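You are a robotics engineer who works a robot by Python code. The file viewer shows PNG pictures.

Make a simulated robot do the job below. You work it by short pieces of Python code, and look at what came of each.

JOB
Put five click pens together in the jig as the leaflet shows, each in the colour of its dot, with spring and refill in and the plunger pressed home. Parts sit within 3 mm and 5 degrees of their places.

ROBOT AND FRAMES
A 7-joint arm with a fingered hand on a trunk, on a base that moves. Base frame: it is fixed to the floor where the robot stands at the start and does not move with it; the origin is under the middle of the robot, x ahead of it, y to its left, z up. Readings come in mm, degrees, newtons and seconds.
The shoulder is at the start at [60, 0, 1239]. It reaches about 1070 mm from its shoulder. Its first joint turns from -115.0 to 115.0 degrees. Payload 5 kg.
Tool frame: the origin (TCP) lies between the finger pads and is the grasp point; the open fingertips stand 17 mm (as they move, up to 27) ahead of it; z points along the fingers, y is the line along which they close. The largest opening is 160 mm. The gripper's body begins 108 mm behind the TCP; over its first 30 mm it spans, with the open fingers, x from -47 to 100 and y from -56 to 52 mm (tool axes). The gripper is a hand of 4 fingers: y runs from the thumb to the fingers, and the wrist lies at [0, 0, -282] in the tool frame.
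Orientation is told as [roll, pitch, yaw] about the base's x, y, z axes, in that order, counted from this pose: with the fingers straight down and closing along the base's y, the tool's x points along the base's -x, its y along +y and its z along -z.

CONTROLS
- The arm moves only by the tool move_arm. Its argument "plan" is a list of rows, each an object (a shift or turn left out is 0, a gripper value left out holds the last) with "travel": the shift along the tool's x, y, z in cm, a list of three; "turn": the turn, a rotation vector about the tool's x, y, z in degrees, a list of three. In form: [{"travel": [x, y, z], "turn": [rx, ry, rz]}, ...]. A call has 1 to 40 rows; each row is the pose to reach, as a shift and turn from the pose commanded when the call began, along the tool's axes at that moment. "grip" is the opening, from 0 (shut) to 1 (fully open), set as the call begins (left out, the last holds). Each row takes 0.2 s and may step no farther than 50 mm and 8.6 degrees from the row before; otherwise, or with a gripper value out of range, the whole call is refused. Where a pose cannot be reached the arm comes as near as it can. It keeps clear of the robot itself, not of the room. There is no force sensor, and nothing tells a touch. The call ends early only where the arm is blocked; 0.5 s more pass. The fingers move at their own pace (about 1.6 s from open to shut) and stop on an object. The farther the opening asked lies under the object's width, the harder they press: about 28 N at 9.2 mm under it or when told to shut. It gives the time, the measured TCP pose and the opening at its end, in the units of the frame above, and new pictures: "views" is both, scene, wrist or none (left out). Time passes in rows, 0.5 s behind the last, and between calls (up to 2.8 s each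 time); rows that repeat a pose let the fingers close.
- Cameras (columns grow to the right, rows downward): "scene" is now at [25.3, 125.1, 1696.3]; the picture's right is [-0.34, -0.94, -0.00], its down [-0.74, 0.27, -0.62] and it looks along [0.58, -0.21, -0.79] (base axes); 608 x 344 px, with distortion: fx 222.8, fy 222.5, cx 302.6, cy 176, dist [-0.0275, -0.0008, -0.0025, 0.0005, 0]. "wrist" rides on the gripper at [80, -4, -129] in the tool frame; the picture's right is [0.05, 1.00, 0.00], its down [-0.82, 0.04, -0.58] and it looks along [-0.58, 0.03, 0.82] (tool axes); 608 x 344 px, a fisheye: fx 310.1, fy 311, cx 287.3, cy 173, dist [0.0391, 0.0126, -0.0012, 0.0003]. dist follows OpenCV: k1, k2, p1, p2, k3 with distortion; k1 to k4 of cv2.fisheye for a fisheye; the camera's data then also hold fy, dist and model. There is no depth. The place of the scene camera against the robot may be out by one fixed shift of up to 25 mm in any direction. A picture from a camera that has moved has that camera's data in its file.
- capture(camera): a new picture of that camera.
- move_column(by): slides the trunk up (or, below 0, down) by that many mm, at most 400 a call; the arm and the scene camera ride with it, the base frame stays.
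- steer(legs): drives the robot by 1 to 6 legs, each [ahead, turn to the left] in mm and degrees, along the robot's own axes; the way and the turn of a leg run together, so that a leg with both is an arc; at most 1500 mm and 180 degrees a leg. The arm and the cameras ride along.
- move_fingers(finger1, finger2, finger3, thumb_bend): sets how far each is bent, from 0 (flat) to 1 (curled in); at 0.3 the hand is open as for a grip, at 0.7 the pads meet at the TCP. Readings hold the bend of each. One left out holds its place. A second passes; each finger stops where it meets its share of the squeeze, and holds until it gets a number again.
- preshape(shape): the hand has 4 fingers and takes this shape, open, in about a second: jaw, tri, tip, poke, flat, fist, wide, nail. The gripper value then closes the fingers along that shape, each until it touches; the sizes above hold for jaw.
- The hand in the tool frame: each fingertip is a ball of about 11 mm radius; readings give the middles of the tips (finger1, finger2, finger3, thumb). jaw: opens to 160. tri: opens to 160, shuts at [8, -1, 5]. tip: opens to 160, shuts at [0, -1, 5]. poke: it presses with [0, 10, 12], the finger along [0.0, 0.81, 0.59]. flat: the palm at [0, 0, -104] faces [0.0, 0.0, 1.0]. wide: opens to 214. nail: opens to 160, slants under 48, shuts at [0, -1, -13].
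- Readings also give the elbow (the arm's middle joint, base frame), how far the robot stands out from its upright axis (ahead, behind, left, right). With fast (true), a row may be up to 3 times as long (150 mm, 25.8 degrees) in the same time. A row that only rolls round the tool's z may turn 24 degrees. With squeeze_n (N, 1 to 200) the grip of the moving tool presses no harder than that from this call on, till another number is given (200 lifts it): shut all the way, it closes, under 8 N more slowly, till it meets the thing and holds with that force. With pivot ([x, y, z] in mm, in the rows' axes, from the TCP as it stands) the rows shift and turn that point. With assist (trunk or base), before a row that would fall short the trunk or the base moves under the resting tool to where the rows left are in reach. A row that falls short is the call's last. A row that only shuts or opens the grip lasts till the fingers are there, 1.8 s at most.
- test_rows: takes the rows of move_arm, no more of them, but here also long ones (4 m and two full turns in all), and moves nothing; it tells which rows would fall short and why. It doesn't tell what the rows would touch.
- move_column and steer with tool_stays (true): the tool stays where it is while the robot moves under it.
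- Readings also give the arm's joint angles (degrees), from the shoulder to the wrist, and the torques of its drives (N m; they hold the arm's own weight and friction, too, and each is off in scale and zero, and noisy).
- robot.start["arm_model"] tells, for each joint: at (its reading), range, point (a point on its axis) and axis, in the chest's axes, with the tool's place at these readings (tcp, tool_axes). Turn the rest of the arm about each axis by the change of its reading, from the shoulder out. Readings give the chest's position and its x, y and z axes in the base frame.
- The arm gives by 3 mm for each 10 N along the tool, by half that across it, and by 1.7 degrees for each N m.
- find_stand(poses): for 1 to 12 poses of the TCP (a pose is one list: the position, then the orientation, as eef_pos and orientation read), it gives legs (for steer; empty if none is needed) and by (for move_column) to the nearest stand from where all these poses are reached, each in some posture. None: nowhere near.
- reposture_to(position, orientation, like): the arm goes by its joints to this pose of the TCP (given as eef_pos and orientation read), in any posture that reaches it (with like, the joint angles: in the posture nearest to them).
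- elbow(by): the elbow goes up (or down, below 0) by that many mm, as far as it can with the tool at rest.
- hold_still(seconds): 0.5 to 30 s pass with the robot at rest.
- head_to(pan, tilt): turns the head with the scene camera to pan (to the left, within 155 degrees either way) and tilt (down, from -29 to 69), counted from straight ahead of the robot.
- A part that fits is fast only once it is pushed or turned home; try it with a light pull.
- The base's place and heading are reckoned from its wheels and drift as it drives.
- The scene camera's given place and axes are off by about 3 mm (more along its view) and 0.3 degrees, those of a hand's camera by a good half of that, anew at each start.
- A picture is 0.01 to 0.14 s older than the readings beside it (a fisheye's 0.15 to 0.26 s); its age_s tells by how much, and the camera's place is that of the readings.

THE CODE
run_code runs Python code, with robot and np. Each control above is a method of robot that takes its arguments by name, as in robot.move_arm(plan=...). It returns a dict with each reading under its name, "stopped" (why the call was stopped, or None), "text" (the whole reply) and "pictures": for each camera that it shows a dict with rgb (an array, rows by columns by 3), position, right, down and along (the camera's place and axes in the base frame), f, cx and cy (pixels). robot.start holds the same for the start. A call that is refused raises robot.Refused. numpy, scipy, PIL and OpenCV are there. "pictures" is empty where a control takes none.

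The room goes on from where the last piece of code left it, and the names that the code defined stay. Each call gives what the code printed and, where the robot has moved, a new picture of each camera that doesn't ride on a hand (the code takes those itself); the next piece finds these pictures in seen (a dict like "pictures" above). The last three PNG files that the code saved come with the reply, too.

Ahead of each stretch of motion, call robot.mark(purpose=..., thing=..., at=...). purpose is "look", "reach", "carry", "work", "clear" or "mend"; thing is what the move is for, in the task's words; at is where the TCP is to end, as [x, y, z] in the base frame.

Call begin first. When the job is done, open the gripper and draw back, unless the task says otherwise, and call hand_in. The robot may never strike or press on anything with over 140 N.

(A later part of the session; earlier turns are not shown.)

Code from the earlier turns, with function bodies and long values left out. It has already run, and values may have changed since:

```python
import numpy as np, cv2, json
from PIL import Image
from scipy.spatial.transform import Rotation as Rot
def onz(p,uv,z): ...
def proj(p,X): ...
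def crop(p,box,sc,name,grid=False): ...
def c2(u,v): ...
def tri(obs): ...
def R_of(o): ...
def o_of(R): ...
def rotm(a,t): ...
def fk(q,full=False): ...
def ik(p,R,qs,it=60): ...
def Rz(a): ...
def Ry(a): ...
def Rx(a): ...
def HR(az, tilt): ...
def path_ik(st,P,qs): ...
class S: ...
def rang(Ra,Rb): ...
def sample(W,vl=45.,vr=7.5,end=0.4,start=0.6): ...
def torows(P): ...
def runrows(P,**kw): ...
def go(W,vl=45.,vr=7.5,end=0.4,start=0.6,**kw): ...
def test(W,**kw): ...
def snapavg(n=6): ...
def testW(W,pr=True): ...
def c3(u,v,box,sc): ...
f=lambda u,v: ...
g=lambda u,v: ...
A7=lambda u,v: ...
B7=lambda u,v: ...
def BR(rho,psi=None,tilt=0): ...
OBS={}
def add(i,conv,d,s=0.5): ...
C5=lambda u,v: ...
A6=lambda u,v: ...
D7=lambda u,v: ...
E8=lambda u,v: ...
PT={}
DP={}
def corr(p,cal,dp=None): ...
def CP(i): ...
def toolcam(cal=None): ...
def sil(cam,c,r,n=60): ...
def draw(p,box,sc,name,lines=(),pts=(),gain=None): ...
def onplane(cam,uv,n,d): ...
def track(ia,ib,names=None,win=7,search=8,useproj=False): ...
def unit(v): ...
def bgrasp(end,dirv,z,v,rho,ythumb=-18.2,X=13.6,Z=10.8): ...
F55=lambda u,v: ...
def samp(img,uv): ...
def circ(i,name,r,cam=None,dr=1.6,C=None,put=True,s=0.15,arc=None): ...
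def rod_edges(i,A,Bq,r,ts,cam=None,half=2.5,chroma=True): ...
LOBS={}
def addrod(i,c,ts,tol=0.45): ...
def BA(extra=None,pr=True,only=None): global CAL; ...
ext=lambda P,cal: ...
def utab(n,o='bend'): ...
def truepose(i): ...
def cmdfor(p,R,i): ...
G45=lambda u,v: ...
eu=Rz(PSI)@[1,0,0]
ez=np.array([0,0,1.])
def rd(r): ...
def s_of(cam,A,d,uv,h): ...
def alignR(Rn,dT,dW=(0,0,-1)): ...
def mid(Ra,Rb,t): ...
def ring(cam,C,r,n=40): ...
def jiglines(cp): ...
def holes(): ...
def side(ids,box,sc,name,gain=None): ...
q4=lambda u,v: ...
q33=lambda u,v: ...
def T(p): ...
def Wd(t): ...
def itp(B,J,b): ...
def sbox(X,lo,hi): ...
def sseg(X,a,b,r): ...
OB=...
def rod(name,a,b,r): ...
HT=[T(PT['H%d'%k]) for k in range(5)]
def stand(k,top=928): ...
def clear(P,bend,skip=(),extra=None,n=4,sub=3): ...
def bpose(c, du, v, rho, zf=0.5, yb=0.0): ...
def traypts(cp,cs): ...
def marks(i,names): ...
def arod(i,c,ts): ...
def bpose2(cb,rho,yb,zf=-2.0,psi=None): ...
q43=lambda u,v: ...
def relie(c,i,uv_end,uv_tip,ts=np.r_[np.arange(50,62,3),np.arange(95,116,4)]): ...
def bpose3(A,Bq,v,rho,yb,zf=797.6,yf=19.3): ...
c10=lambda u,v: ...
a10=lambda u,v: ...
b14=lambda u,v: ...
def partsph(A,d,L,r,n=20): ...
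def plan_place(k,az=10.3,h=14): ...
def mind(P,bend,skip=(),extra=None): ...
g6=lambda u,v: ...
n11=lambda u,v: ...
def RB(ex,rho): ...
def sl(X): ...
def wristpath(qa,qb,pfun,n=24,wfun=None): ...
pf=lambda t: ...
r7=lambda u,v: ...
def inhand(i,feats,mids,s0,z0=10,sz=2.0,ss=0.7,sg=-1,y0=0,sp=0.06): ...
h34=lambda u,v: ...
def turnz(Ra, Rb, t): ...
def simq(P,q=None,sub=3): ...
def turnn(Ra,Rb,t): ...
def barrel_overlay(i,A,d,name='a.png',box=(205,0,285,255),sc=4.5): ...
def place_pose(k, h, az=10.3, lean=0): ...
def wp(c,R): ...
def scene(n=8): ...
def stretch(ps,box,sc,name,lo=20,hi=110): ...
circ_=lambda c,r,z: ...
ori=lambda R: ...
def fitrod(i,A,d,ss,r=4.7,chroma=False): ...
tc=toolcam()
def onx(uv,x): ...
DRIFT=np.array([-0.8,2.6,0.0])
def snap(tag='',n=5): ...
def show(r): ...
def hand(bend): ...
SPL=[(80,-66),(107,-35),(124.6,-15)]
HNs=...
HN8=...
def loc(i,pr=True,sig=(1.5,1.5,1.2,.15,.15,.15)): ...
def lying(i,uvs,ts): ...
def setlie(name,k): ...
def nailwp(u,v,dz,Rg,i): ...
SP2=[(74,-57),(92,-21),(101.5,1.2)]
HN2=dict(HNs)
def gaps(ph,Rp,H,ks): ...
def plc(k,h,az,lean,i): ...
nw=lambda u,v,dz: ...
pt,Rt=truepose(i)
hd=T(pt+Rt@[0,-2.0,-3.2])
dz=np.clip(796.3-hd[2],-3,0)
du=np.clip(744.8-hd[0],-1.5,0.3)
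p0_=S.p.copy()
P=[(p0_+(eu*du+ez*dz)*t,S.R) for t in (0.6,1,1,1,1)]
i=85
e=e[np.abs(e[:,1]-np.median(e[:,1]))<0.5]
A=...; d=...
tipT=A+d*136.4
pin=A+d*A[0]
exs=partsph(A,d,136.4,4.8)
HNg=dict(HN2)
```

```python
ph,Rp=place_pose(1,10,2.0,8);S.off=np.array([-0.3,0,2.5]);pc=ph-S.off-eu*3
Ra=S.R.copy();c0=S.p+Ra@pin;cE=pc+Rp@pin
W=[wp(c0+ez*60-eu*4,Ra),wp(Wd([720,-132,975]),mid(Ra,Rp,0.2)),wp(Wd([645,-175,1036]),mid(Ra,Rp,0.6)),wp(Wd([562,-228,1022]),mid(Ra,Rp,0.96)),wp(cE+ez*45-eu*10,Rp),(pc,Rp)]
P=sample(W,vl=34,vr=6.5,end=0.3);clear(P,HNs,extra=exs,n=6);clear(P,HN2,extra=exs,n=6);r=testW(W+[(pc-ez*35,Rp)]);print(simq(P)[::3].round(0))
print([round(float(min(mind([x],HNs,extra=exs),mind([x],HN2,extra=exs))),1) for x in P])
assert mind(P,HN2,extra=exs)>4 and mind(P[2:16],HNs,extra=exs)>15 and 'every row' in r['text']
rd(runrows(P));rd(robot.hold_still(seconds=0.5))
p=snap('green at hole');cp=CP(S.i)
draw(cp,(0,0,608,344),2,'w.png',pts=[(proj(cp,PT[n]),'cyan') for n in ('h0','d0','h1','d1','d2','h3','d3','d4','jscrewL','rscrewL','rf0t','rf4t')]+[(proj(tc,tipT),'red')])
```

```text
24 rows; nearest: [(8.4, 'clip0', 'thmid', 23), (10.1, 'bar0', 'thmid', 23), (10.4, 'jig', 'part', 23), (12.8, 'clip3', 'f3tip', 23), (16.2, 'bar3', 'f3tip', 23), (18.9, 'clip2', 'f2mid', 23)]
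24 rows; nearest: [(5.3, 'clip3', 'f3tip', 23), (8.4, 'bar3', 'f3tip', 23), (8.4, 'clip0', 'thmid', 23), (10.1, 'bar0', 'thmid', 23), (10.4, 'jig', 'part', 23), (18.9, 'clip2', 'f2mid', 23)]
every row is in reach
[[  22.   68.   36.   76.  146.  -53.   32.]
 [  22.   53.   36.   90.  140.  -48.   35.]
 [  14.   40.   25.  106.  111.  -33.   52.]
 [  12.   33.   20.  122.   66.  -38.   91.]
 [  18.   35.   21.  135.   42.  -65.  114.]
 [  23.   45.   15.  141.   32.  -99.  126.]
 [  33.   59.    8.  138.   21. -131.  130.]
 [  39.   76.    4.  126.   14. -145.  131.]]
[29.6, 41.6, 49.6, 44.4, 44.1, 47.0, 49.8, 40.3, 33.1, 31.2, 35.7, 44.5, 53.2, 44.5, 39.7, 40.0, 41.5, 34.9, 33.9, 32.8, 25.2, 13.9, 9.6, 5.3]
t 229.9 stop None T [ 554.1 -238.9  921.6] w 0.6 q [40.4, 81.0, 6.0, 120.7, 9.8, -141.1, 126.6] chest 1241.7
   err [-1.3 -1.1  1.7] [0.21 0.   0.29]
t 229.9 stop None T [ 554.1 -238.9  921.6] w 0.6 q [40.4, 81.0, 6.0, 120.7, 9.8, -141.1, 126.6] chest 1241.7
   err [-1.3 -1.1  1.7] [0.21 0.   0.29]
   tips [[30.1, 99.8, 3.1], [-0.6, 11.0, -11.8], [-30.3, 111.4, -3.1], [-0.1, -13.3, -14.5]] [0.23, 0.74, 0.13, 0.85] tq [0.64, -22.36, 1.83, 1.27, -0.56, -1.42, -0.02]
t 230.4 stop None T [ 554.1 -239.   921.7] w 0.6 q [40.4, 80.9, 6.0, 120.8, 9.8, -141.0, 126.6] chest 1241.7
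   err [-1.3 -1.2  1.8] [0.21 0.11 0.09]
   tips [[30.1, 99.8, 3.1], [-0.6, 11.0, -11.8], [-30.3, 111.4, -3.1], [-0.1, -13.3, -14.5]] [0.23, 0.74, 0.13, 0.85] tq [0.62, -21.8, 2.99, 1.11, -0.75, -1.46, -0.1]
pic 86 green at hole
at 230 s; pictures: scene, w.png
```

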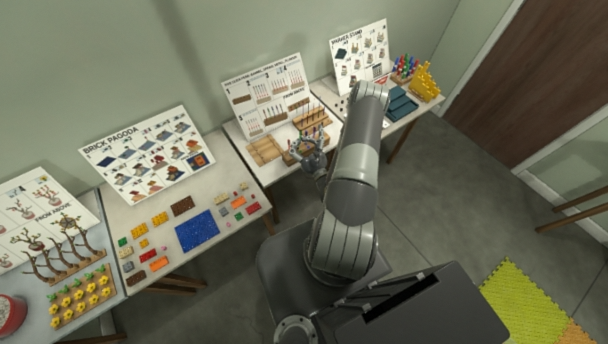

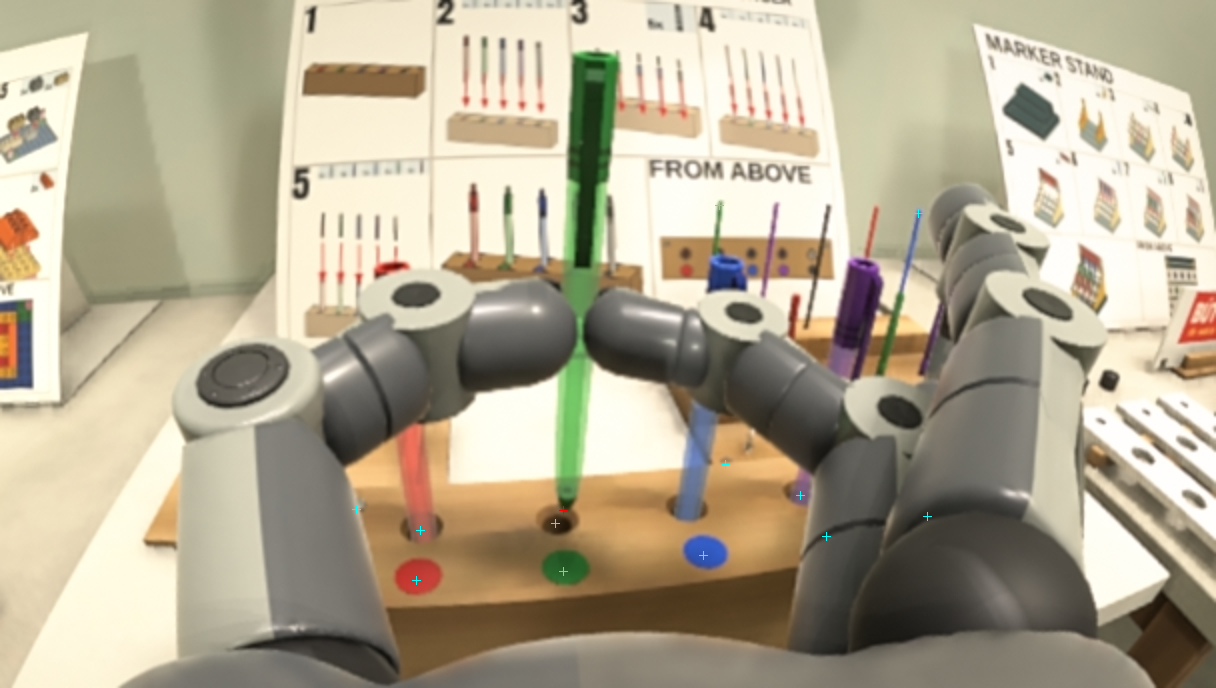

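```python
i=86;DP[i]=np.array([-1.2,0.5,1.0,0,0,0.])
for it in range(2): marks(i,['d0','d1','d2']);OBS[(i,'rf0t')]=(359.7,102.5,0.8);OBS[(i,'rf4t')]=(459.3,106.3,0.8);loc(i,sig=(2,2,1.5,.2,.2,.2))
cp=CP(i);pt,Rt=truepose(i)
e=fitrod(i,A+[0,1.0,0],d,np.r_[np.arange(31,45,3),np.arange(80,114,3)],r=4.4,chroma=True);print(e[:,:3].T)
side([85,86],(250,0,330,270),4.2,'a.png')
e=e[np.abs(e[:,2]-4.4)<0.45];e=e[np.abs(e[:,1]-np.median(e[:,1]))<0.5]
A,d=inhand(i,{'top':(0,27.0),'clip':(0,134.3),'tip0':(0,254.0)},e[:,3:5],61,z0=-2.8,sz=1.0,ss=2.0,y0=-0.6,sp=0.015)
tipT=A+d*136.4;print(A,d*100,'tip',T(pt+Rt@tipT)-T(PT['H1']),T(Rt@d*100));S.off=pt-S.p
HNg=dict(HNs);HNg['f1']=SP2
W=[plc(1,4,3.0,7.5,i),plc(1,-8,3.0,7.5,i),plc(1,-23,3.0,7.5,i)];P=sample(W,vl=7,end=0.5,start=0.6);clear(P,HNg,n=6)
draw(cp,(220,200,370,300),7,'w.png',pts=[(proj(cp,PT[n]),'cyan') for n in ('h1','d1','d2')]+[(proj(tc,tipT),'yellow')])
```

```text
loc 86 [-1.03  0.47 -1.24 -0.04 -0.17  0.01] sd [0.37 0.26 0.36] res {'d0': [0.1, -0.0], 'd1': [-0.1, -0.1], 'd2': [0.0, 0.2], 'rf0t': [-0.1, -0.8], 'rf4t': [-0.3, -0.5]}
loc 86 [-1.05  0.47 -1.23 -0.04 -0.17  0.02] sd [0.37 0.26 0.36] res {'d0': [0.1, -0.0], 'd1': [-0.1, -0.0], 'd2': [-0.0, 0.2], 'rf0t': [-0.1, -0.8], 'rf4t': [-0.3, -0.4]}
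[[ 31.    34.    37.    40.    43.    80.    83.    86.    89.    92.    95.    98.   101.   104.   107.   110.   113.  ]
 [  0.11   0.37  -0.32  -0.43  -0.37   0.48  -0.48  -0.37  -0.37  -0.43  -0.37  -0.37  -0.48  -0.53  -0.48  -0.53  -0.48]
 [  4.69   4.96   4.16   4.16   4.11   3.15   4.21   4.21   4.11   4.05   4.11   4.21   4.11   4.16   4.11   3.95   3.89]]
y0,z0,s0 [-0.67 -2.86 61.11] yaw,pitch [-0.1   0.25] sd [0.06 0.5  0.23] [0.12 0.32] res [-0.1  0.1  0.3  0.1 -0.1  0.1 -1.8  0.5  1.   0.6  0.4 -0.2 -0.2 -0.  -0.3 -0.4  0.1  0.3 -0. ]
[61.11 -0.56 -3.13] [-100.     -0.18    0.44] tip [-7.3  -1.8  10.48] [ 13.85   0.91 -99.03]
7 rows; nearest: [(0.9, 'clip0', 'thmid', 6), (2.8, 'bar0', 'thmid', 6), (3.7, 'clip3', 'f1tip', 6), (6.8, 'bar3', 'f1tip', 6), (8.2, 'jig', 'f3tip', 6), (11.8, 'clip2', 'f2mid', 6)]
at 230 s; pictures: a.png, w.png
```

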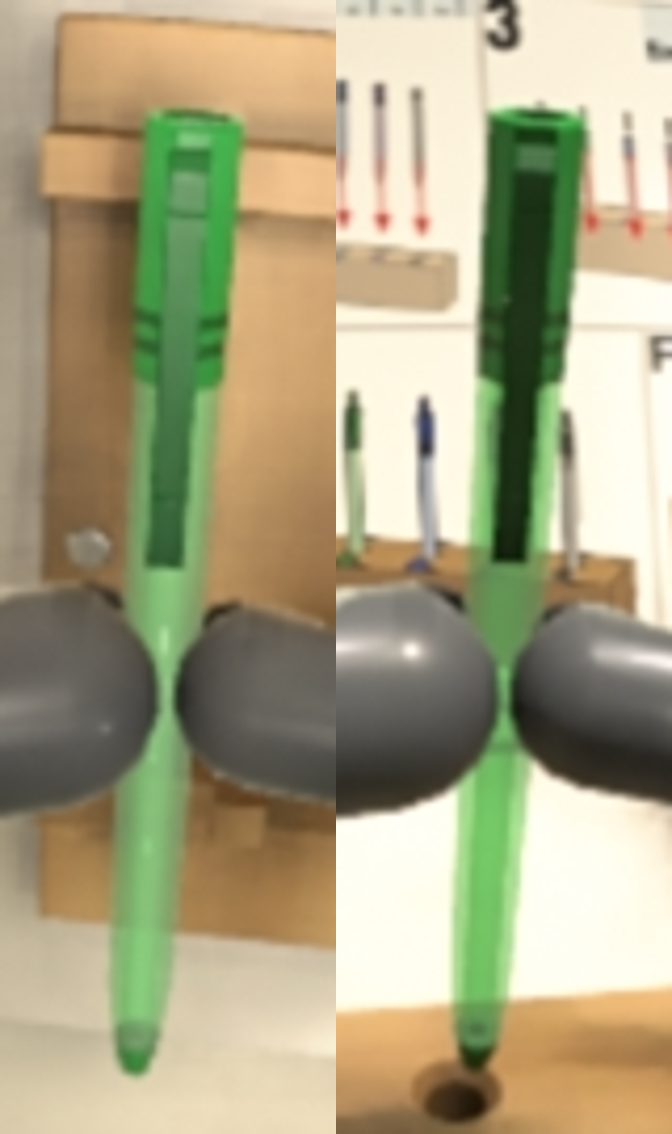

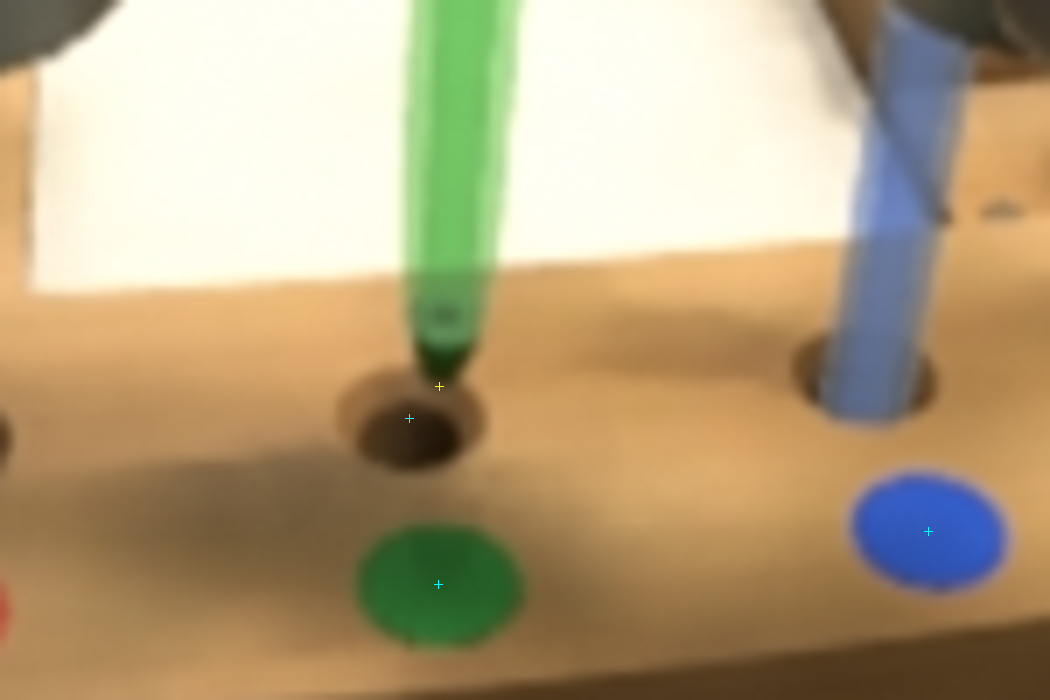

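```python
rd(runrows(P))
p=snap('green in');draw(p,(130,0,608,344),2.5,'w.png')
```

```text
t 232.0 stop None T [ 563.9 -235.7  888.1] w 0.7 q [38.4, 85.7, 5.6, 115.1, 10.4, -140.2, 126.7] chest 1241.4
   err [-1.4 -0.4  1.6] [ 0.39 -0.14  0.17]
t 232.0 stop None T [ 563.9 -235.7  888.1] w 0.7 q [38.4, 85.7, 5.6, 115.1, 10.4, -140.2, 126.7] chest 1241.4
   err [-1.4 -0.4  1.6] [ 0.39 -0.14  0.17]
   tips [[30.1, 99.8, 3.1], [-0.6, 11.0, -11.8], [-30.3, 111.4, -3.1], [-0.1, -13.3, -14.5]] [0.23, 0.74, 0.13, 0.85] tq [0.59, -22.17, 3.13, 1.03, -0.73, -1.47, 0.02]
pic 87 green in
at 232 s; pictures: scene, w.png
```

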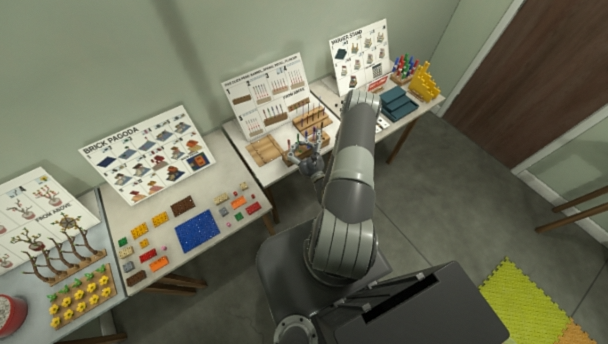

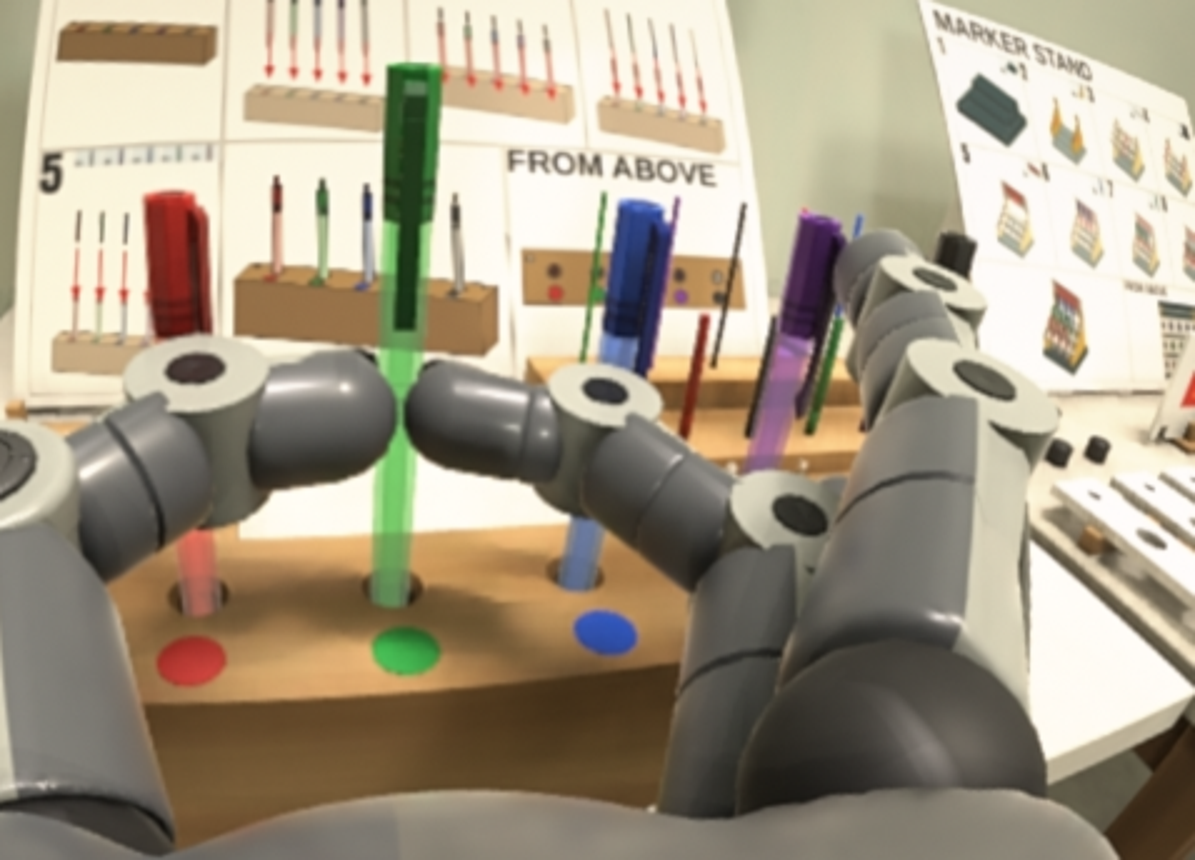

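```python
robot.mark(purpose='clear',thing='green barrel',at=[float(x) for x in S.p-eu*20+ez*20])
rd(runrows([(S.p,S.R)],grip=8/160,squeeze_n=30))
p=snap('green released');draw(p,(130,0,608,344),2.5,'w.png')
```

```text
t 233.3 stop None T [ 563.9 -235.5  888.3] w 7.3 q [38.3, 85.6, 5.6, 115.2, 10.4, -140.2, 126.7] chest 1241.4
   err [-1.5 -0.2  1.8] [ 0.44  0.07 -0.13]
t 233.3 stop None T [ 563.9 -235.5  888.3] w 7.3 q [38.3, 85.6, 5.6, 115.2, 10.4, -140.2, 126.7] chest 1241.4
   err [-1.5 -0.2  1.8] [ 0.44  0.07 -0.13]
   tips [[29.7, 123.2, -13.3], [0.2, 13.7, -11.8], [-29.6, 120.6, -11.7], [-0.1, -17.5, -12.9]] [0.03, 0.73, 0.05, 0.59] tq [0.51, -21.76, 2.89, 0.27, -0.67, -1.45, 0.05]
pic 88 green released
at 233 s; pictures: scene, w.png
```

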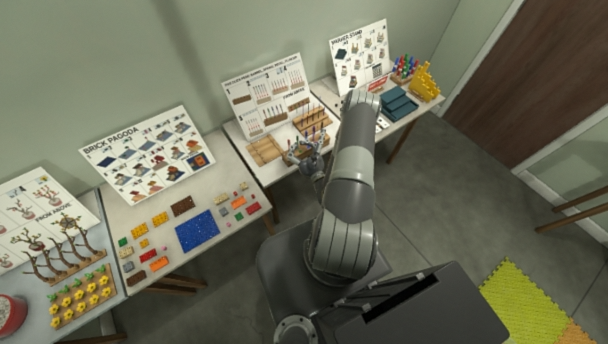

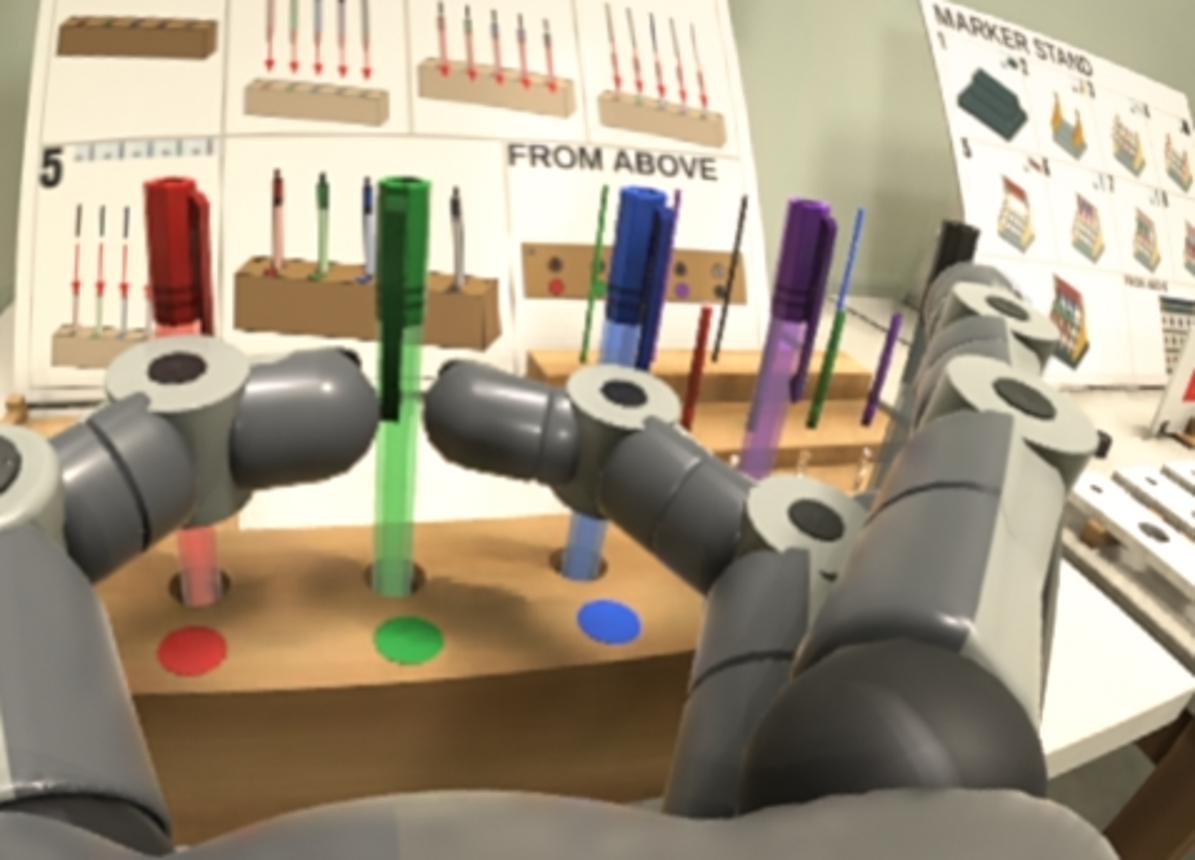

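```python
stand(1)
for k in range(5): rod('bar%d'%k,HT[k],[*HT[k][:2],923],5.5)
ims=[]
for j,box in ((41,(275,50,335,100)),(39,(275,50,335,100)),(62,(245,185,305,235)),(61,(245,190,305,240)),(49,(315,150,375,200)),(79,(170,95,230,145))):
    ims.append(draw(S.pics[j],box,6.5,'x.png'))
o=Image.new('RGB',(390*3,325*2))
for n,m in enumerate(ims): o.paste(m,((n%3)*390,(n//3)*325))
o.save('a.png')
draw(S.pics[49],(255,205,295,255),14,'b.png')
print(S.pics[2]['tag']);draw(S.pics[3],(0,0,608,344),2,'c.png')
```

```text
leaflet close
at 233 s; pictures: a.png, b.png, c.png
```

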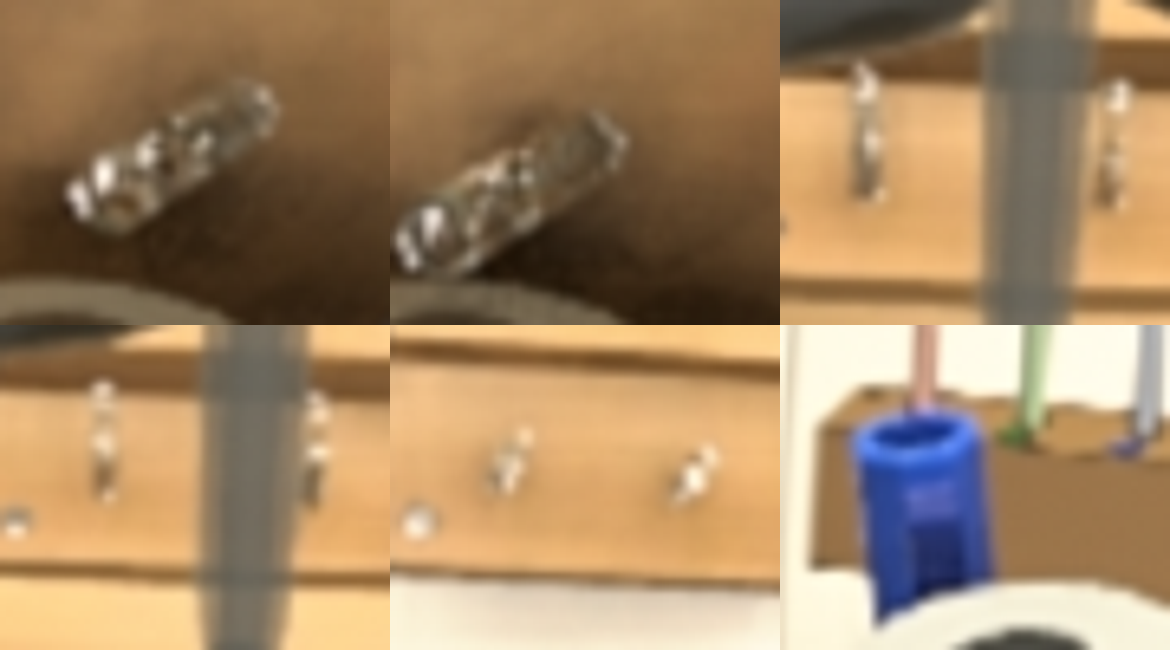

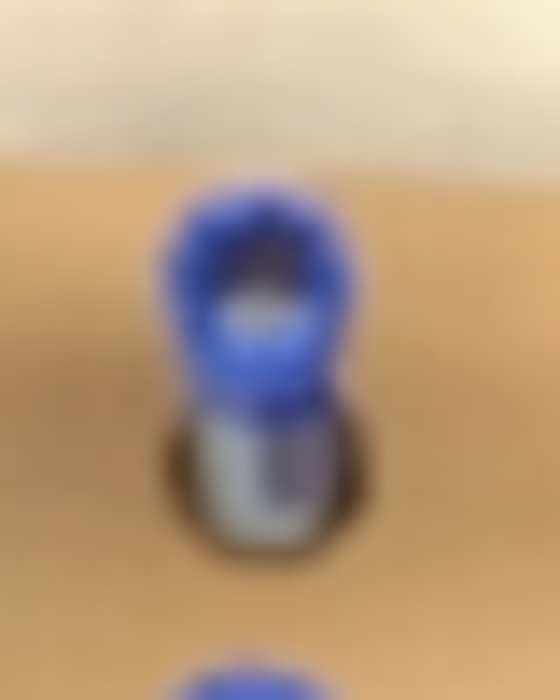

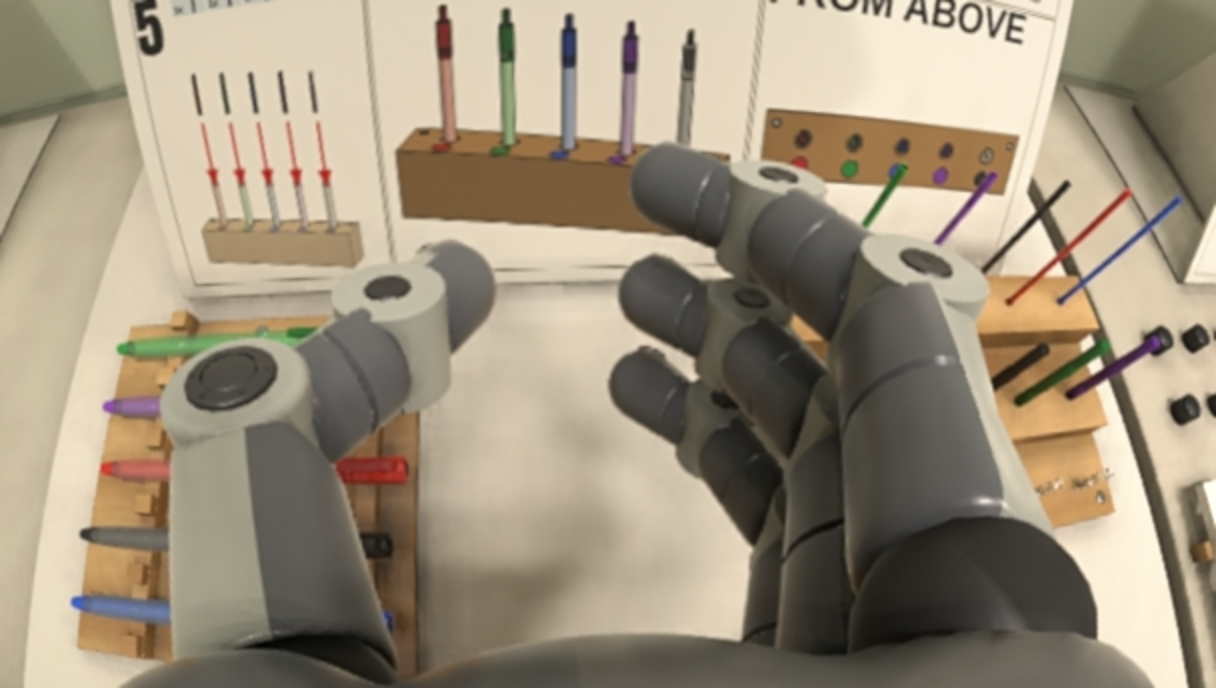

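```python
for k in ('clip0','clip2','clip3'): OB.pop(k,None)
for k in range(5): rod('bar%d'%k,HT[k],[*HT[k][:2],922],7.0)
def HRR(az,tilt,roll):
    # roll>0 raises the thumb's side
    return HR(az,tilt)@Rot.from_rotvec([np.radians(-roll),0,0]).as_matrix() if False else Rz(az)@Rot.from_rotvec([np.radians(roll),0,0]).as_matrix()@HR(0,tilt)
print(HRR(0,0,10)@[0,-1,0])
def tipshape(w,shut=False):
    h=w/2
    f=SP2 if shut else SPL
    return {'b':[.3]*4,'f1':f,'f3':f,'f2':[(51+0.36*h,-46),(30.5+0.78*h,-9+0.1*h),(11+h-0.6,6)],'th':[(-54-0.48*h,-48),(-27-0.84*h,-14),(-13-h+0.6,4)]}
PIN=np.array([0,-1,5.0])
def best_pose(top,skip,w=(11,4.6),azs=range(-30,30,4),tilts=(0,4,8,12,16,20),rolls=(0,4,8),below=2.5,n=4):
    out=[];Hs=[hand(tipshape(w[0])),hand(tipshape(w[1],True))]
    for az in azs:
        for tl in tilts:
            for ro in rolls:
                R=HRR(az,tl,ro);p=Wd(top)-ez*below-R@PIN;m=(1e9,)
                for C,N in Hs:
                    X=T(p+C[:,:3]@R.T)
                    for k,fn in OB.items():
                        if k in skip: continue
                        dd=fn(X)-C[:,3];j=dd.argmin()
                        if dd[j]<m[0]: m=(round(float(dd[j]),1),k,N[j])
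                out.append((m,az,tl,ro))
    out.sort(key=lambda x:-x[0][0]);return out[:n]
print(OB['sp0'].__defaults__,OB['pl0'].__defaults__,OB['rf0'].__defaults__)
for k in (4,3,2,1,0):
    print(k,best_pose([657.1,-350.4-36.05*k,811],['sp%d'%j for j in range(k,5)]))
```

```text
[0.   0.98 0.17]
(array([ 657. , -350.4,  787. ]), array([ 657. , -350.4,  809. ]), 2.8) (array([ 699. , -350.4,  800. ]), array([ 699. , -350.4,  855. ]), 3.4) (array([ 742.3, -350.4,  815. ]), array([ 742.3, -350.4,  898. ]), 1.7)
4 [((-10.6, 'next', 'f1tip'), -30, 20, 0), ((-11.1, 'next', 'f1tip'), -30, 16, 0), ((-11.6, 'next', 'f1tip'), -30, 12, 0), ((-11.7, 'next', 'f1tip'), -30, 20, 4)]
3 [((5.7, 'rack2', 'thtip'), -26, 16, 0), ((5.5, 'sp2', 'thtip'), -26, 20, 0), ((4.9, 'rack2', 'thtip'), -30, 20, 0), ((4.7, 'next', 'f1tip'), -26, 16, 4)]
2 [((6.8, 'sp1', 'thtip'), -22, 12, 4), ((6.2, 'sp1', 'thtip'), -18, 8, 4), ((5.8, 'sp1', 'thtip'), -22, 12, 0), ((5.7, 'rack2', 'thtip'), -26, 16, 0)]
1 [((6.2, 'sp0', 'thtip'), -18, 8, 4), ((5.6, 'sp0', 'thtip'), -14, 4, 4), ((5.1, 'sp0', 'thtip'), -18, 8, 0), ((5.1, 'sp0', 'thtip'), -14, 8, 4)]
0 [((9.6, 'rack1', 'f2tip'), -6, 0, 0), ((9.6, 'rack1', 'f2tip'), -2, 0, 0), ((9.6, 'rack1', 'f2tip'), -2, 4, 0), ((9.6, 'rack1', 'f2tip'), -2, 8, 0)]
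at 233 s; pictures: none, as the robot has not moved
```

```python
print(OB['next'](np.array([[650,-620,900.],[650,-500,790.],[400,-620,790]])))
draw(S.pics[60],(400,80,608,230),5.5,'a.png');draw(S.pics[48],(440,140,608,344),5.5,'b.png');draw(S.pics[50],(460,0,608,200),5.5,'c.png')
```

```text
[70. 90.  0.]
at 233 s; pictures: a.png, b.png, c.png
```

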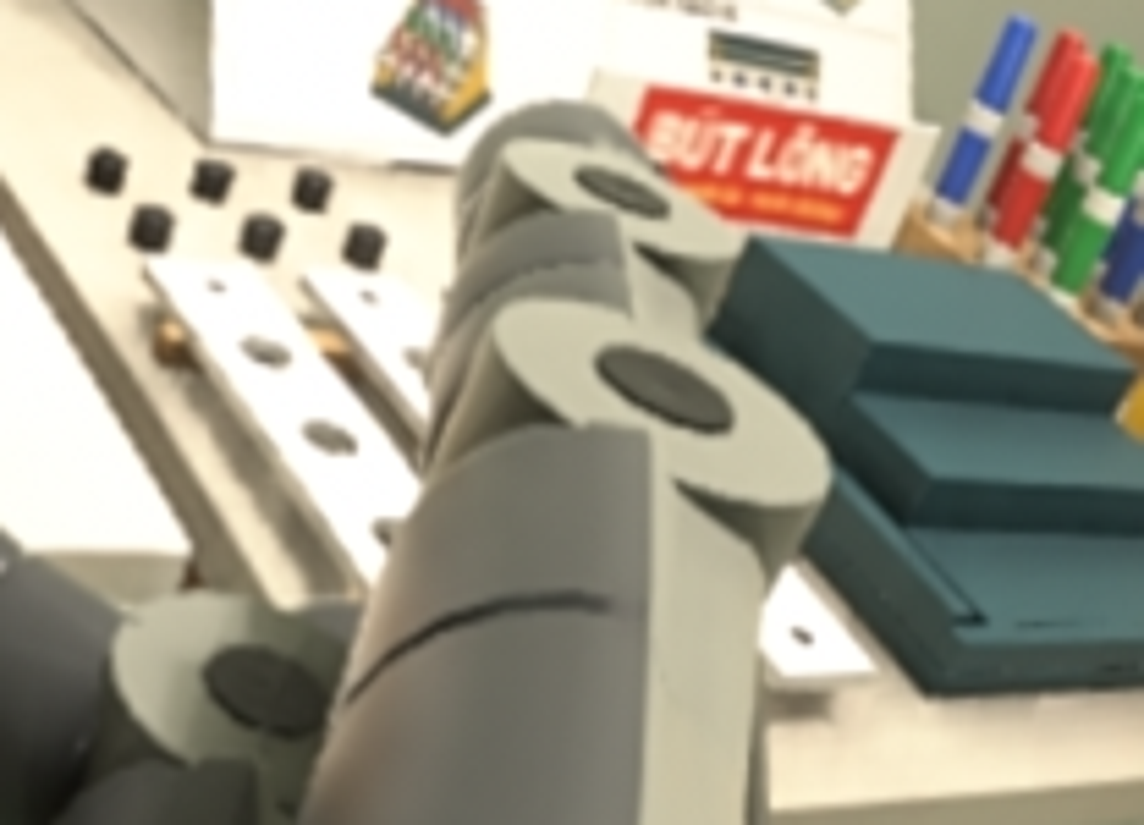

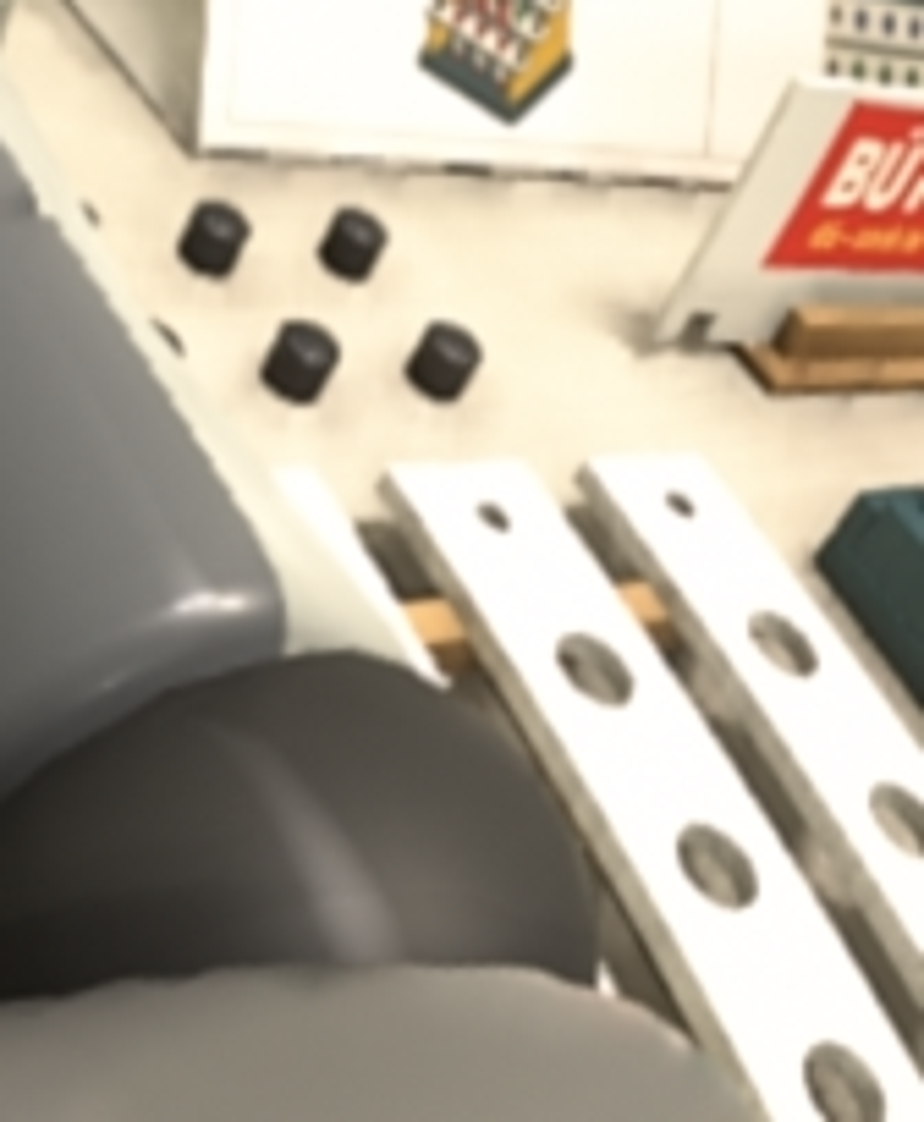

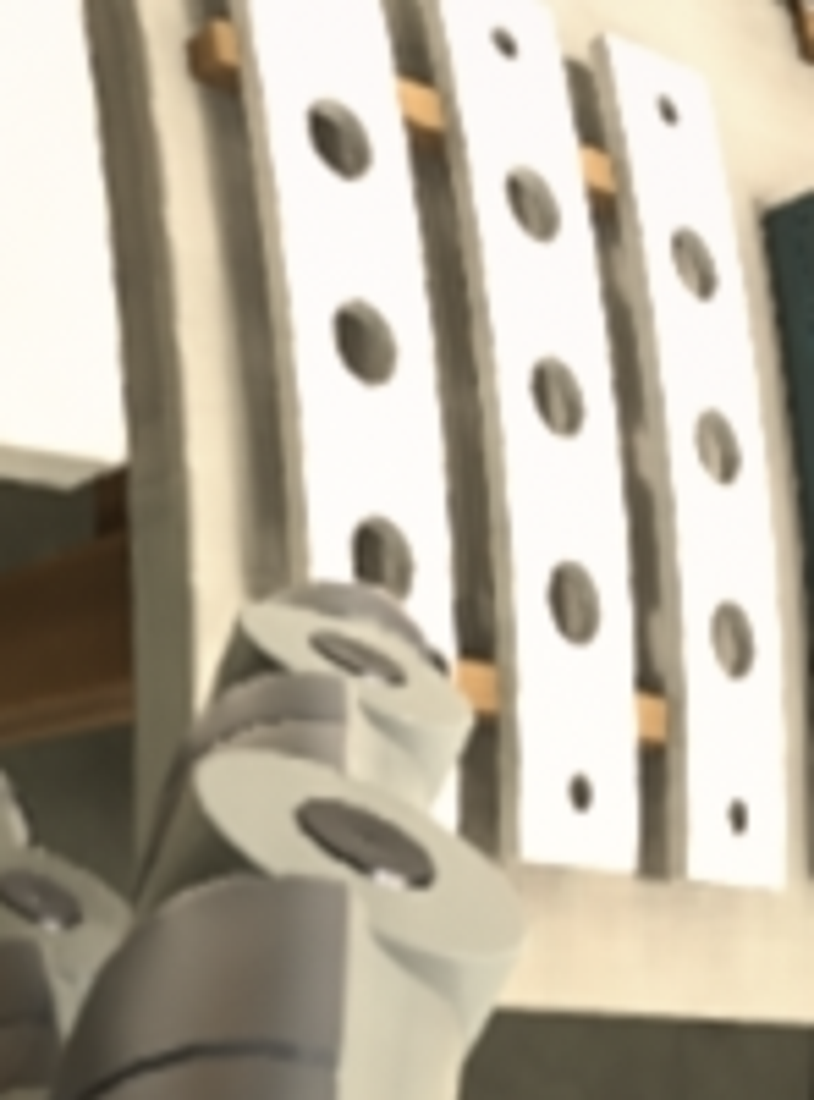

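```python
c60=lambda x,y:(400+x/5.5,80+y/5.5);c48=lambda x,y:(440+x/5.5,140+y/5.5);c50=lambda x,y:(460+x/5.5,y/5.5)
DP[60]=np.r_[DRIFT,0,0,0]*0.5
for nm,obs in (('strip2 small hole',[(60,c60(368,296)),(48,c48(493,517)),(50,c50(504,43))]),('strip1 big hole',[(60,c60(266,351)),(50,c50(340,139))]),('strip2 big hole',[(48,c48(595,668)),(50,c50(532,204))]),('cap mid front',[(60,c60(262,237)),(48,c48(301,362))]),('cap mid back',[(60,c60(212,181)),(48,c48(213,240))])):
    X,r=tri([(CP(j),uv) for j,uv in obs]);print(nm,T(X),r)
for uv in (c60(143,266),c60(216,286),c60(225,262)): print('strip1 end',T(onz(CP(60),[uv],806)))
for uv in (c60(151,228),c60(106,170)): print('cap',T(onz(CP(60),[uv],797)))
print(T(onz(CP(50),[c50(130,450),c50(90,20)],781.5)))
```

```text
strip2 small hole [ 615.49 -653.62  810.14] [3.37, 1.23, 2.15]
strip1 big hole [ 578.07 -597.98  809.1 ] [2.45, 2.45]
strip2 big hole [ 566.48 -631.61  825.02] [0.25, 0.25]
cap mid front [ 672.02 -644.36  800.88] [2.36, 2.36]
cap mid back [ 711.84 -641.64  802.63] [2.26, 2.26]
strip1 end [[ 634.87 -582.8   806.  ]]
strip1 end [[ 625.35 -605.37  806.  ]]
strip1 end [[ 642.96 -616.69  806.  ]]
cap [[ 682.36 -607.81  797.  ]]
cap [[ 728.59 -608.1   797.  ]]
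[[ 513.67 -554.59  781.5 ]
 [ 607.79 -555.57  781.5 ]]
at 233 s; pictures: none, as the robot has not moved
```

```python
OB['next']=lambda X:sbox(X,[400,-1200,700],[900,-583,813])
for k in range(5):
    print(k,best_pose([657.1,-350.4-36.05*k,811],['sp%d'%j for j in range(0,k+1)],azs=range(-22,23,4),tilts=(0,4,8,12,16),rolls=(-20,-15,-10,-5),n=5))
for az in (-6,2,10):
  for tl in (4,10):
    R=HRR(az,tl,-15);out=[]
    for k in range(5):
        p=Wd([657.1,-350.4-36.05*k,808.5])-R@PIN;m=[]
        for H in (tipshape(11),tipshape(4.6,True)):
            g=gaps(p,R,H,[o for o in OB if o not in ['sp%d'%j for j in range(k+1)]]);m.append(min((v[0],o,v[1]) for o,v in g.items()))
        out.append(min(m))
    print(az,tl,out)
```

```text
0 [((6.4, 'rack1', 'thtip'), -10, 0, -15), ((6.4, 'rack1', 'thtip'), -10, 4, -15), ((6.4, 'rack1', 'thtip'), -10, 8, -15), ((6.0, 'sp1', 'f2tip'), -6, 12, -15), ((5.9, 'jig', 'f3tip'), -10, 12, -15)]
1 [((7.0, 'sp2', 'f2tip'), -14, 12, -10), ((6.8, 'sp2', 'f2tip'), -14, 8, -10), ((6.7, 'rack2', 'thtip'), -18, 8, -5), ((6.6, 'sp2', 'f2tip'), -14, 4, -10), ((6.4, 'rack2', 'thtip'), -14, 8, -15)]
2 [((7.2, 'sp3', 'f2tip'), -14, 16, -10), ((7.0, 'sp3', 'f2tip'), -14, 12, -10), ((6.8, 'rack2', 'thtip'), -18, 12, -5), ((6.8, 'rack2', 'thtip'), -18, 16, -5), ((6.4, 'rack2', 'thtip'), -18, 16, -10)]
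3 [((7.4, 'rack2', 'thtip'), -14, 16, -10), ((7.3, 'sp4', 'f2tip'), -14, 12, -10), ((6.8, 'rack2', 'thtip'), -18, 12, -5), ((6.8, 'rack2', 'thtip'), -18, 16, -5), ((6.5, 'sp4', 'f2tip'), -14, 16, -5)]
4 [((6.6, 'next', 'f1tip'), -6, 0, -10), ((6.6, 'next', 'f1tip'), -2, 0, -10), ((6.6, 'next', 'f1tip'), 2, 0, -10), ((6.6, 'next', 'f1tip'), 6, 0, -10), ((6.6, 'next', 'f1tip'), 10, 0, -10)]
-6 4 [(5.7, 'sp1', 'f2tip'), (5.8, 'sp2', 'f2tip'), (5.9, 'sp3', 'f2tip'), (6.1, 'sp4', 'f2tip'), (6.4, 'rack1', 'thtip')]
-6 10 [(5.9, 'sp1', 'f2tip'), (6.0, 'sp2', 'f2tip'), (6.1, 'sp3', 'f2tip'), (6.3, 'sp4', 'f2tip'), (6.4, 'rack1', 'thtip')]
2 4 [(4.4, 'sp1', 'f2tip'), (4.5, 'sp2', 'f2tip'), (4.6, 'sp3', 'f2tip'), (4.8, 'sp4', 'f2tip'), (6.4, 'rack1', 'thtip')]
2 10 [(4.5, 'sp1', 'f2tip'), (4.6, 'sp2', 'f2tip'), (4.7, 'sp3', 'f2tip'), (4.9, 'sp4', 'f2tip'), (6.4, 'rack1', 'thtip')]
10 4 [(2.7, 'pl3', 'f1tip'), (2.7, 'pl4', 'f1tip'), (3.8, 'pl4', 'f1mid'), (4.1, 'sp4', 'f2tip'), (6.4, 'rack1', 'thtip')]
10 10 [(3.8, 'pl3', 'f1tip'), (3.8, 'pl4', 'f1tip'), (4.0, 'sp3', 'f2tip'), (4.1, 'sp4', 'f2tip'), (6.4, 'rack1', 'thtip')]
at 233 s; pictures: none, as the robot has not moved
```

```python
for k in range(5):
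    print(k,best_pose([657.1,-350.4-36.05*k,811],['sp%d'%j for j in range(0,k+1)],azs=range(-62,23,4),tilts=(0,4,8,12,16,20),rolls=(-4.4,),n=5))
print()
for k in range(5):
    print(k,best_pose([657.1,-350.4-36.05*k,811],['sp%d'%j for j in range(k,5)],azs=range(-62,23,4),tilts=(0,4,8,12,16,20),rolls=(-4.4,),n=4))
```

```text
0 [((2.9, 'jig', 'f3mid'), -10, 8, -4.4), ((2.8, 'sp1', 'f2tip'), -6, 12, -4.4), ((2.3, 'sp3', 'f1tip'), -6, 8, -4.4), ((2.2, 'sp3', 'f1tip'), -10, 4, -4.4), ((1.9, 'jig', 'f3mid'), -14, 0, -4.4)]
1 [((6.8, 'rack2', 'thtip'), -18, 8, -4.4), ((5.5, 'sp2', 'f2tip'), -14, 8, -4.4), ((5.1, 'sp2', 'f2tip'), -14, 4, -4.4), ((4.7, 'pl0', 'thmid'), -14, 0, -4.4), ((4.4, 'bar4', 'palm'), -14, 12, -4.4)]
2 [((6.9, 'rack2', 'thtip'), -18, 16, -4.4), ((6.8, 'rack2', 'thtip'), -18, 12, -4.4), ((6.5, 'pl0', 'thprox'), -18, 8, -4.4), ((6.2, 'sp3', 'f2tip'), -14, 16, -4.4), ((6.0, 'rack2', 'thtip'), -22, 16, -4.4)]
3 [((6.9, 'rack2', 'thtip'), -18, 16, -4.4), ((6.9, 'rack2', 'thtip'), -18, 20, -4.4), ((6.8, 'rack2', 'thtip'), -18, 12, -4.4), ((6.6, 'sp4', 'f2tip'), -14, 20, -4.4), ((6.5, 'pl1', 'thprox'), -18, 8, -4.4)]
4 [((5.1, 'rack2', 'thtip'), -26, 20, -4.4), ((4.9, 'next', 'f1tip'), -22, 16, -4.4), ((4.8, 'pl2', 'thprox'), -26, 16, -4.4), ((3.7, 'pl2', 'thprox'), -30, 20, -4.4), ((3.4, 'next', 'f3tip'), -22, 20, -4.4)]

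0 [((9.5, 'rack1', 'thtip'), -6, 0, -4.4), ((9.5, 'rack1', 'thtip'), -6, 4, -4.4), ((9.5, 'rack1', 'thtip'), -2, 0, -4.4), ((9.5, 'rack1', 'thtip'), -2, 4, -4.4)]
1 [((4.3, 'pl0', 'thmid'), -18, 4, -4.4), ((3.9, 'sp0', 'thtip'), -18, 8, -4.4), ((3.8, 'sp0', 'thtip'), -14, 0, -4.4), ((3.7, 'pl0', 'thmid'), -22, 8, -4.4)]
2 [((4.8, 'pl0', 'thprox'), -26, 16, -4.4), ((4.6, 'sp1', 'thtip'), -22, 12, -4.4), ((4.3, 'pl1', 'thmid'), -18, 4, -4.4), ((3.9, 'sp1', 'thtip'), -18, 8, -4.4)]
3 [((4.8, 'pl1', 'thprox'), -26, 16, -4.4), ((4.4, 'sp2', 'thtip'), -22, 12, -4.4), ((4.3, 'sp2', 'thtip'), -26, 20, -4.4), ((4.3, 'pl2', 'thmid'), -18, 4, -4.4)]
4 [((4.8, 'pl2', 'thprox'), -26, 16, -4.4), ((4.2, 'sp3', 'thtip'), -26, 20, -4.4), ((3.7, 'pl2', 'thprox'), -30, 20, -4.4), ((3.6, 'sp3', 'thtip'), -22, 16, -4.4)]
at 233 s; pictures: none, as the robot has not moved
```

```python
SPT=lambda k:Wd([657.1,-350.4-36.05*k,811])
Rs=HRR(-18,8,-4.4);S.off=np.array([-1.0,0,1.5])
pg=SPT(1)+ez*70-Rs@PIN-S.off;Ra=S.R.copy()
W=[(S.p-eu*18+ez*14,Ra),(Wd([540,-240,965]),mid(Ra,Rs,0.06)),(Wd([590,-290,1000]),mid(Ra,Rs,0.45)),(Wd([655,-365,965]),mid(Ra,Rs,0.9)),(pg,Rs)]
P=sample(W,vl=42,vr=7.5);clear(P,HN8,n=6);print(gaps(pg+S.off,Rs,{'b':[.3]*4,'f1':SPL,'f3':SPL},['bar4','bar3','pl0','pl1','pl2','pl3','pl4','jig']))
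W2=W+[(pg-ez*72,Rs),(pg+ez*70,Rs),(Wd([568,-190,945]),Rs),(Wd([568,-374,945]),Rs),(SPT(4)+ez*50,HRR(-22,16,-4.4)),(SPT(4),HRR(-22,16,-4.4))]
testW(W2);print(simq(P)[::2].round(0));print(simq(sample(W2))[len(P)::3].round(0))
```

```text
16 rows; nearest: [(5.1, 'bar0', 'thmid', 0), (8.6, 'bar1', 'f2tip', 0), (15.0, 'jig', 'f3tip', 0), (17.2, 'bar2', 'f2mid', 0), (21.9, 'bar4', 'f3tip', 0), (24.3, 'bar3', 'f3tip', 0)]
{'bar4': (48.1, 'f3prox'), 'bar3': (74.6, 'palm'), 'pl0': (33.2, 'thtip'), 'pl1': (67.4, 'thtip'), 'pl2': (87.2, 'f2tip'), 'pl3': (77.2, 'f2tip'), 'pl4': (80.7, 'f2tip'), 'jig': (69.6, 'f2tip')}
every row is in reach
[[  40.   83.    5.  120.   10. -142.  127.]
 [  35.   65.    1.  135.   11. -131.  127.]
 [  21.   49.   -9.  139.    6. -102.  128.]
 [  10.   38.  -17.  136.   -7.  -67.  127.]
 [   7.   34.  -19.  126.  -28.  -35.  132.]
 [  43.   38.   27.  111.  -78.   11.  147.]
 [  48.   52.   39.   92.  -64.   43.  111.]
 [  43.   62.   36.   79.  -64.   53.  103.]]
[[ 41.  69.  33.  74. -66.  50. 105.]
 [ 44.  57.  38.  80. -62.  59. 100.]
 [ 42.  46.  38. 103. -64.  48. 122.]
 [ 44.  44.  39. 109. -64.  45. 123.]
 [ 52.  50.  38.  96. -62.  49. 105.]
 [ 49.  65.  35.  74. -64.  48. 100.]
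 [ 46.  75.  32.  65. -66.  43. 102.]]
at 234 s; pictures: scene
```

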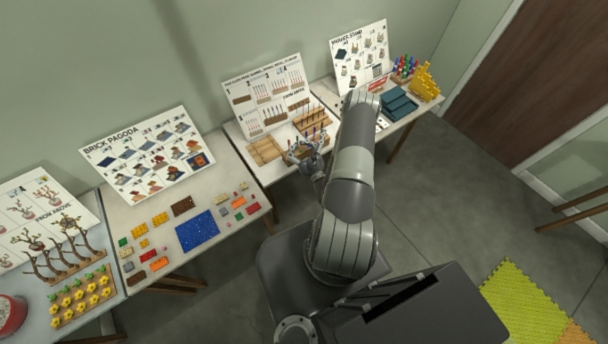

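```python
P=sample(W,vl=36,vr=6.0);print(len(P),[round(float(mind([x],HN8))) for x in P])
robot.mark(purpose='reach',thing='spring',at=[float(x) for x in pg-ez*72])
rd(runrows(P))
rd(robot.preshape(shape='tip'))
p=snap('over springs');cp=CP(S.i)
draw(cp,(0,0,608,344),2,'w.png',pts=[(proj(cp,SPT(k)),'red') for k in range(5)]+[(proj(cp,PT[n]),'cyan') for n in ('d0','d1','d2','d3','d4','jscrewR','rscrewL','pl0t','pl1t','pl2t','pl3t','pl4t')])
```

```text
19 [17, 25, 45, 49, 50, 50, 51, 52, 54, 57, 59, 62, 66, 71, 76, 73, 62, 53, 38]
t 238.7 stop None T [ 655.1 -388.9  885.7] w 7.4 q [42.1, 64.2, 35.0, 75.9, -64.1, 54.6, 101.6] chest 1240.6
   err [-1.7 -2.4  1.2] [0.28 0.1  0.02]
t 238.7 stop None T [ 655.1 -388.9  885.7] w 7.4 q [42.1, 64.2, 35.0, 75.9, -64.1, 54.6, 101.6] chest 1240.6
   err [-1.7 -2.4  1.2] [0.28 0.1  0.02]
   tips [[29.6, 124.0, -15.4], [0.2, 13.7, -11.8], [-29.7, 124.9, -14.6], [-0.1, -17.5, -12.9]] [0.02, 0.73, 0.01, 0.59] tq [0.41, -29.24, 7.17, -8.32, -0.21, -0.38, 0.16]
t 239.6 stop None T [ 655.5 -388.7  885.7] w 158.1 q [42.1, 64.2, 35.0, 76.0, -64.1, 54.6, 101.7] chest 1240.6
   err [-1.4 -2.1  1.2] [0.28 0.1  0.12]
   tips [[29.6, 124.0, -15.4], [0.4, 86.2, 7.5], [-29.7, 124.9, -14.6], [0.4, -89.8, 5.8]] [0.02, 0.32, 0.01, 0.31] tq [0.9, -30.51, 6.74, -8.16, -0.39, -0.36, 0.15]
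pic 89 over springs
at 240 s; pictures: scene, w.png
```

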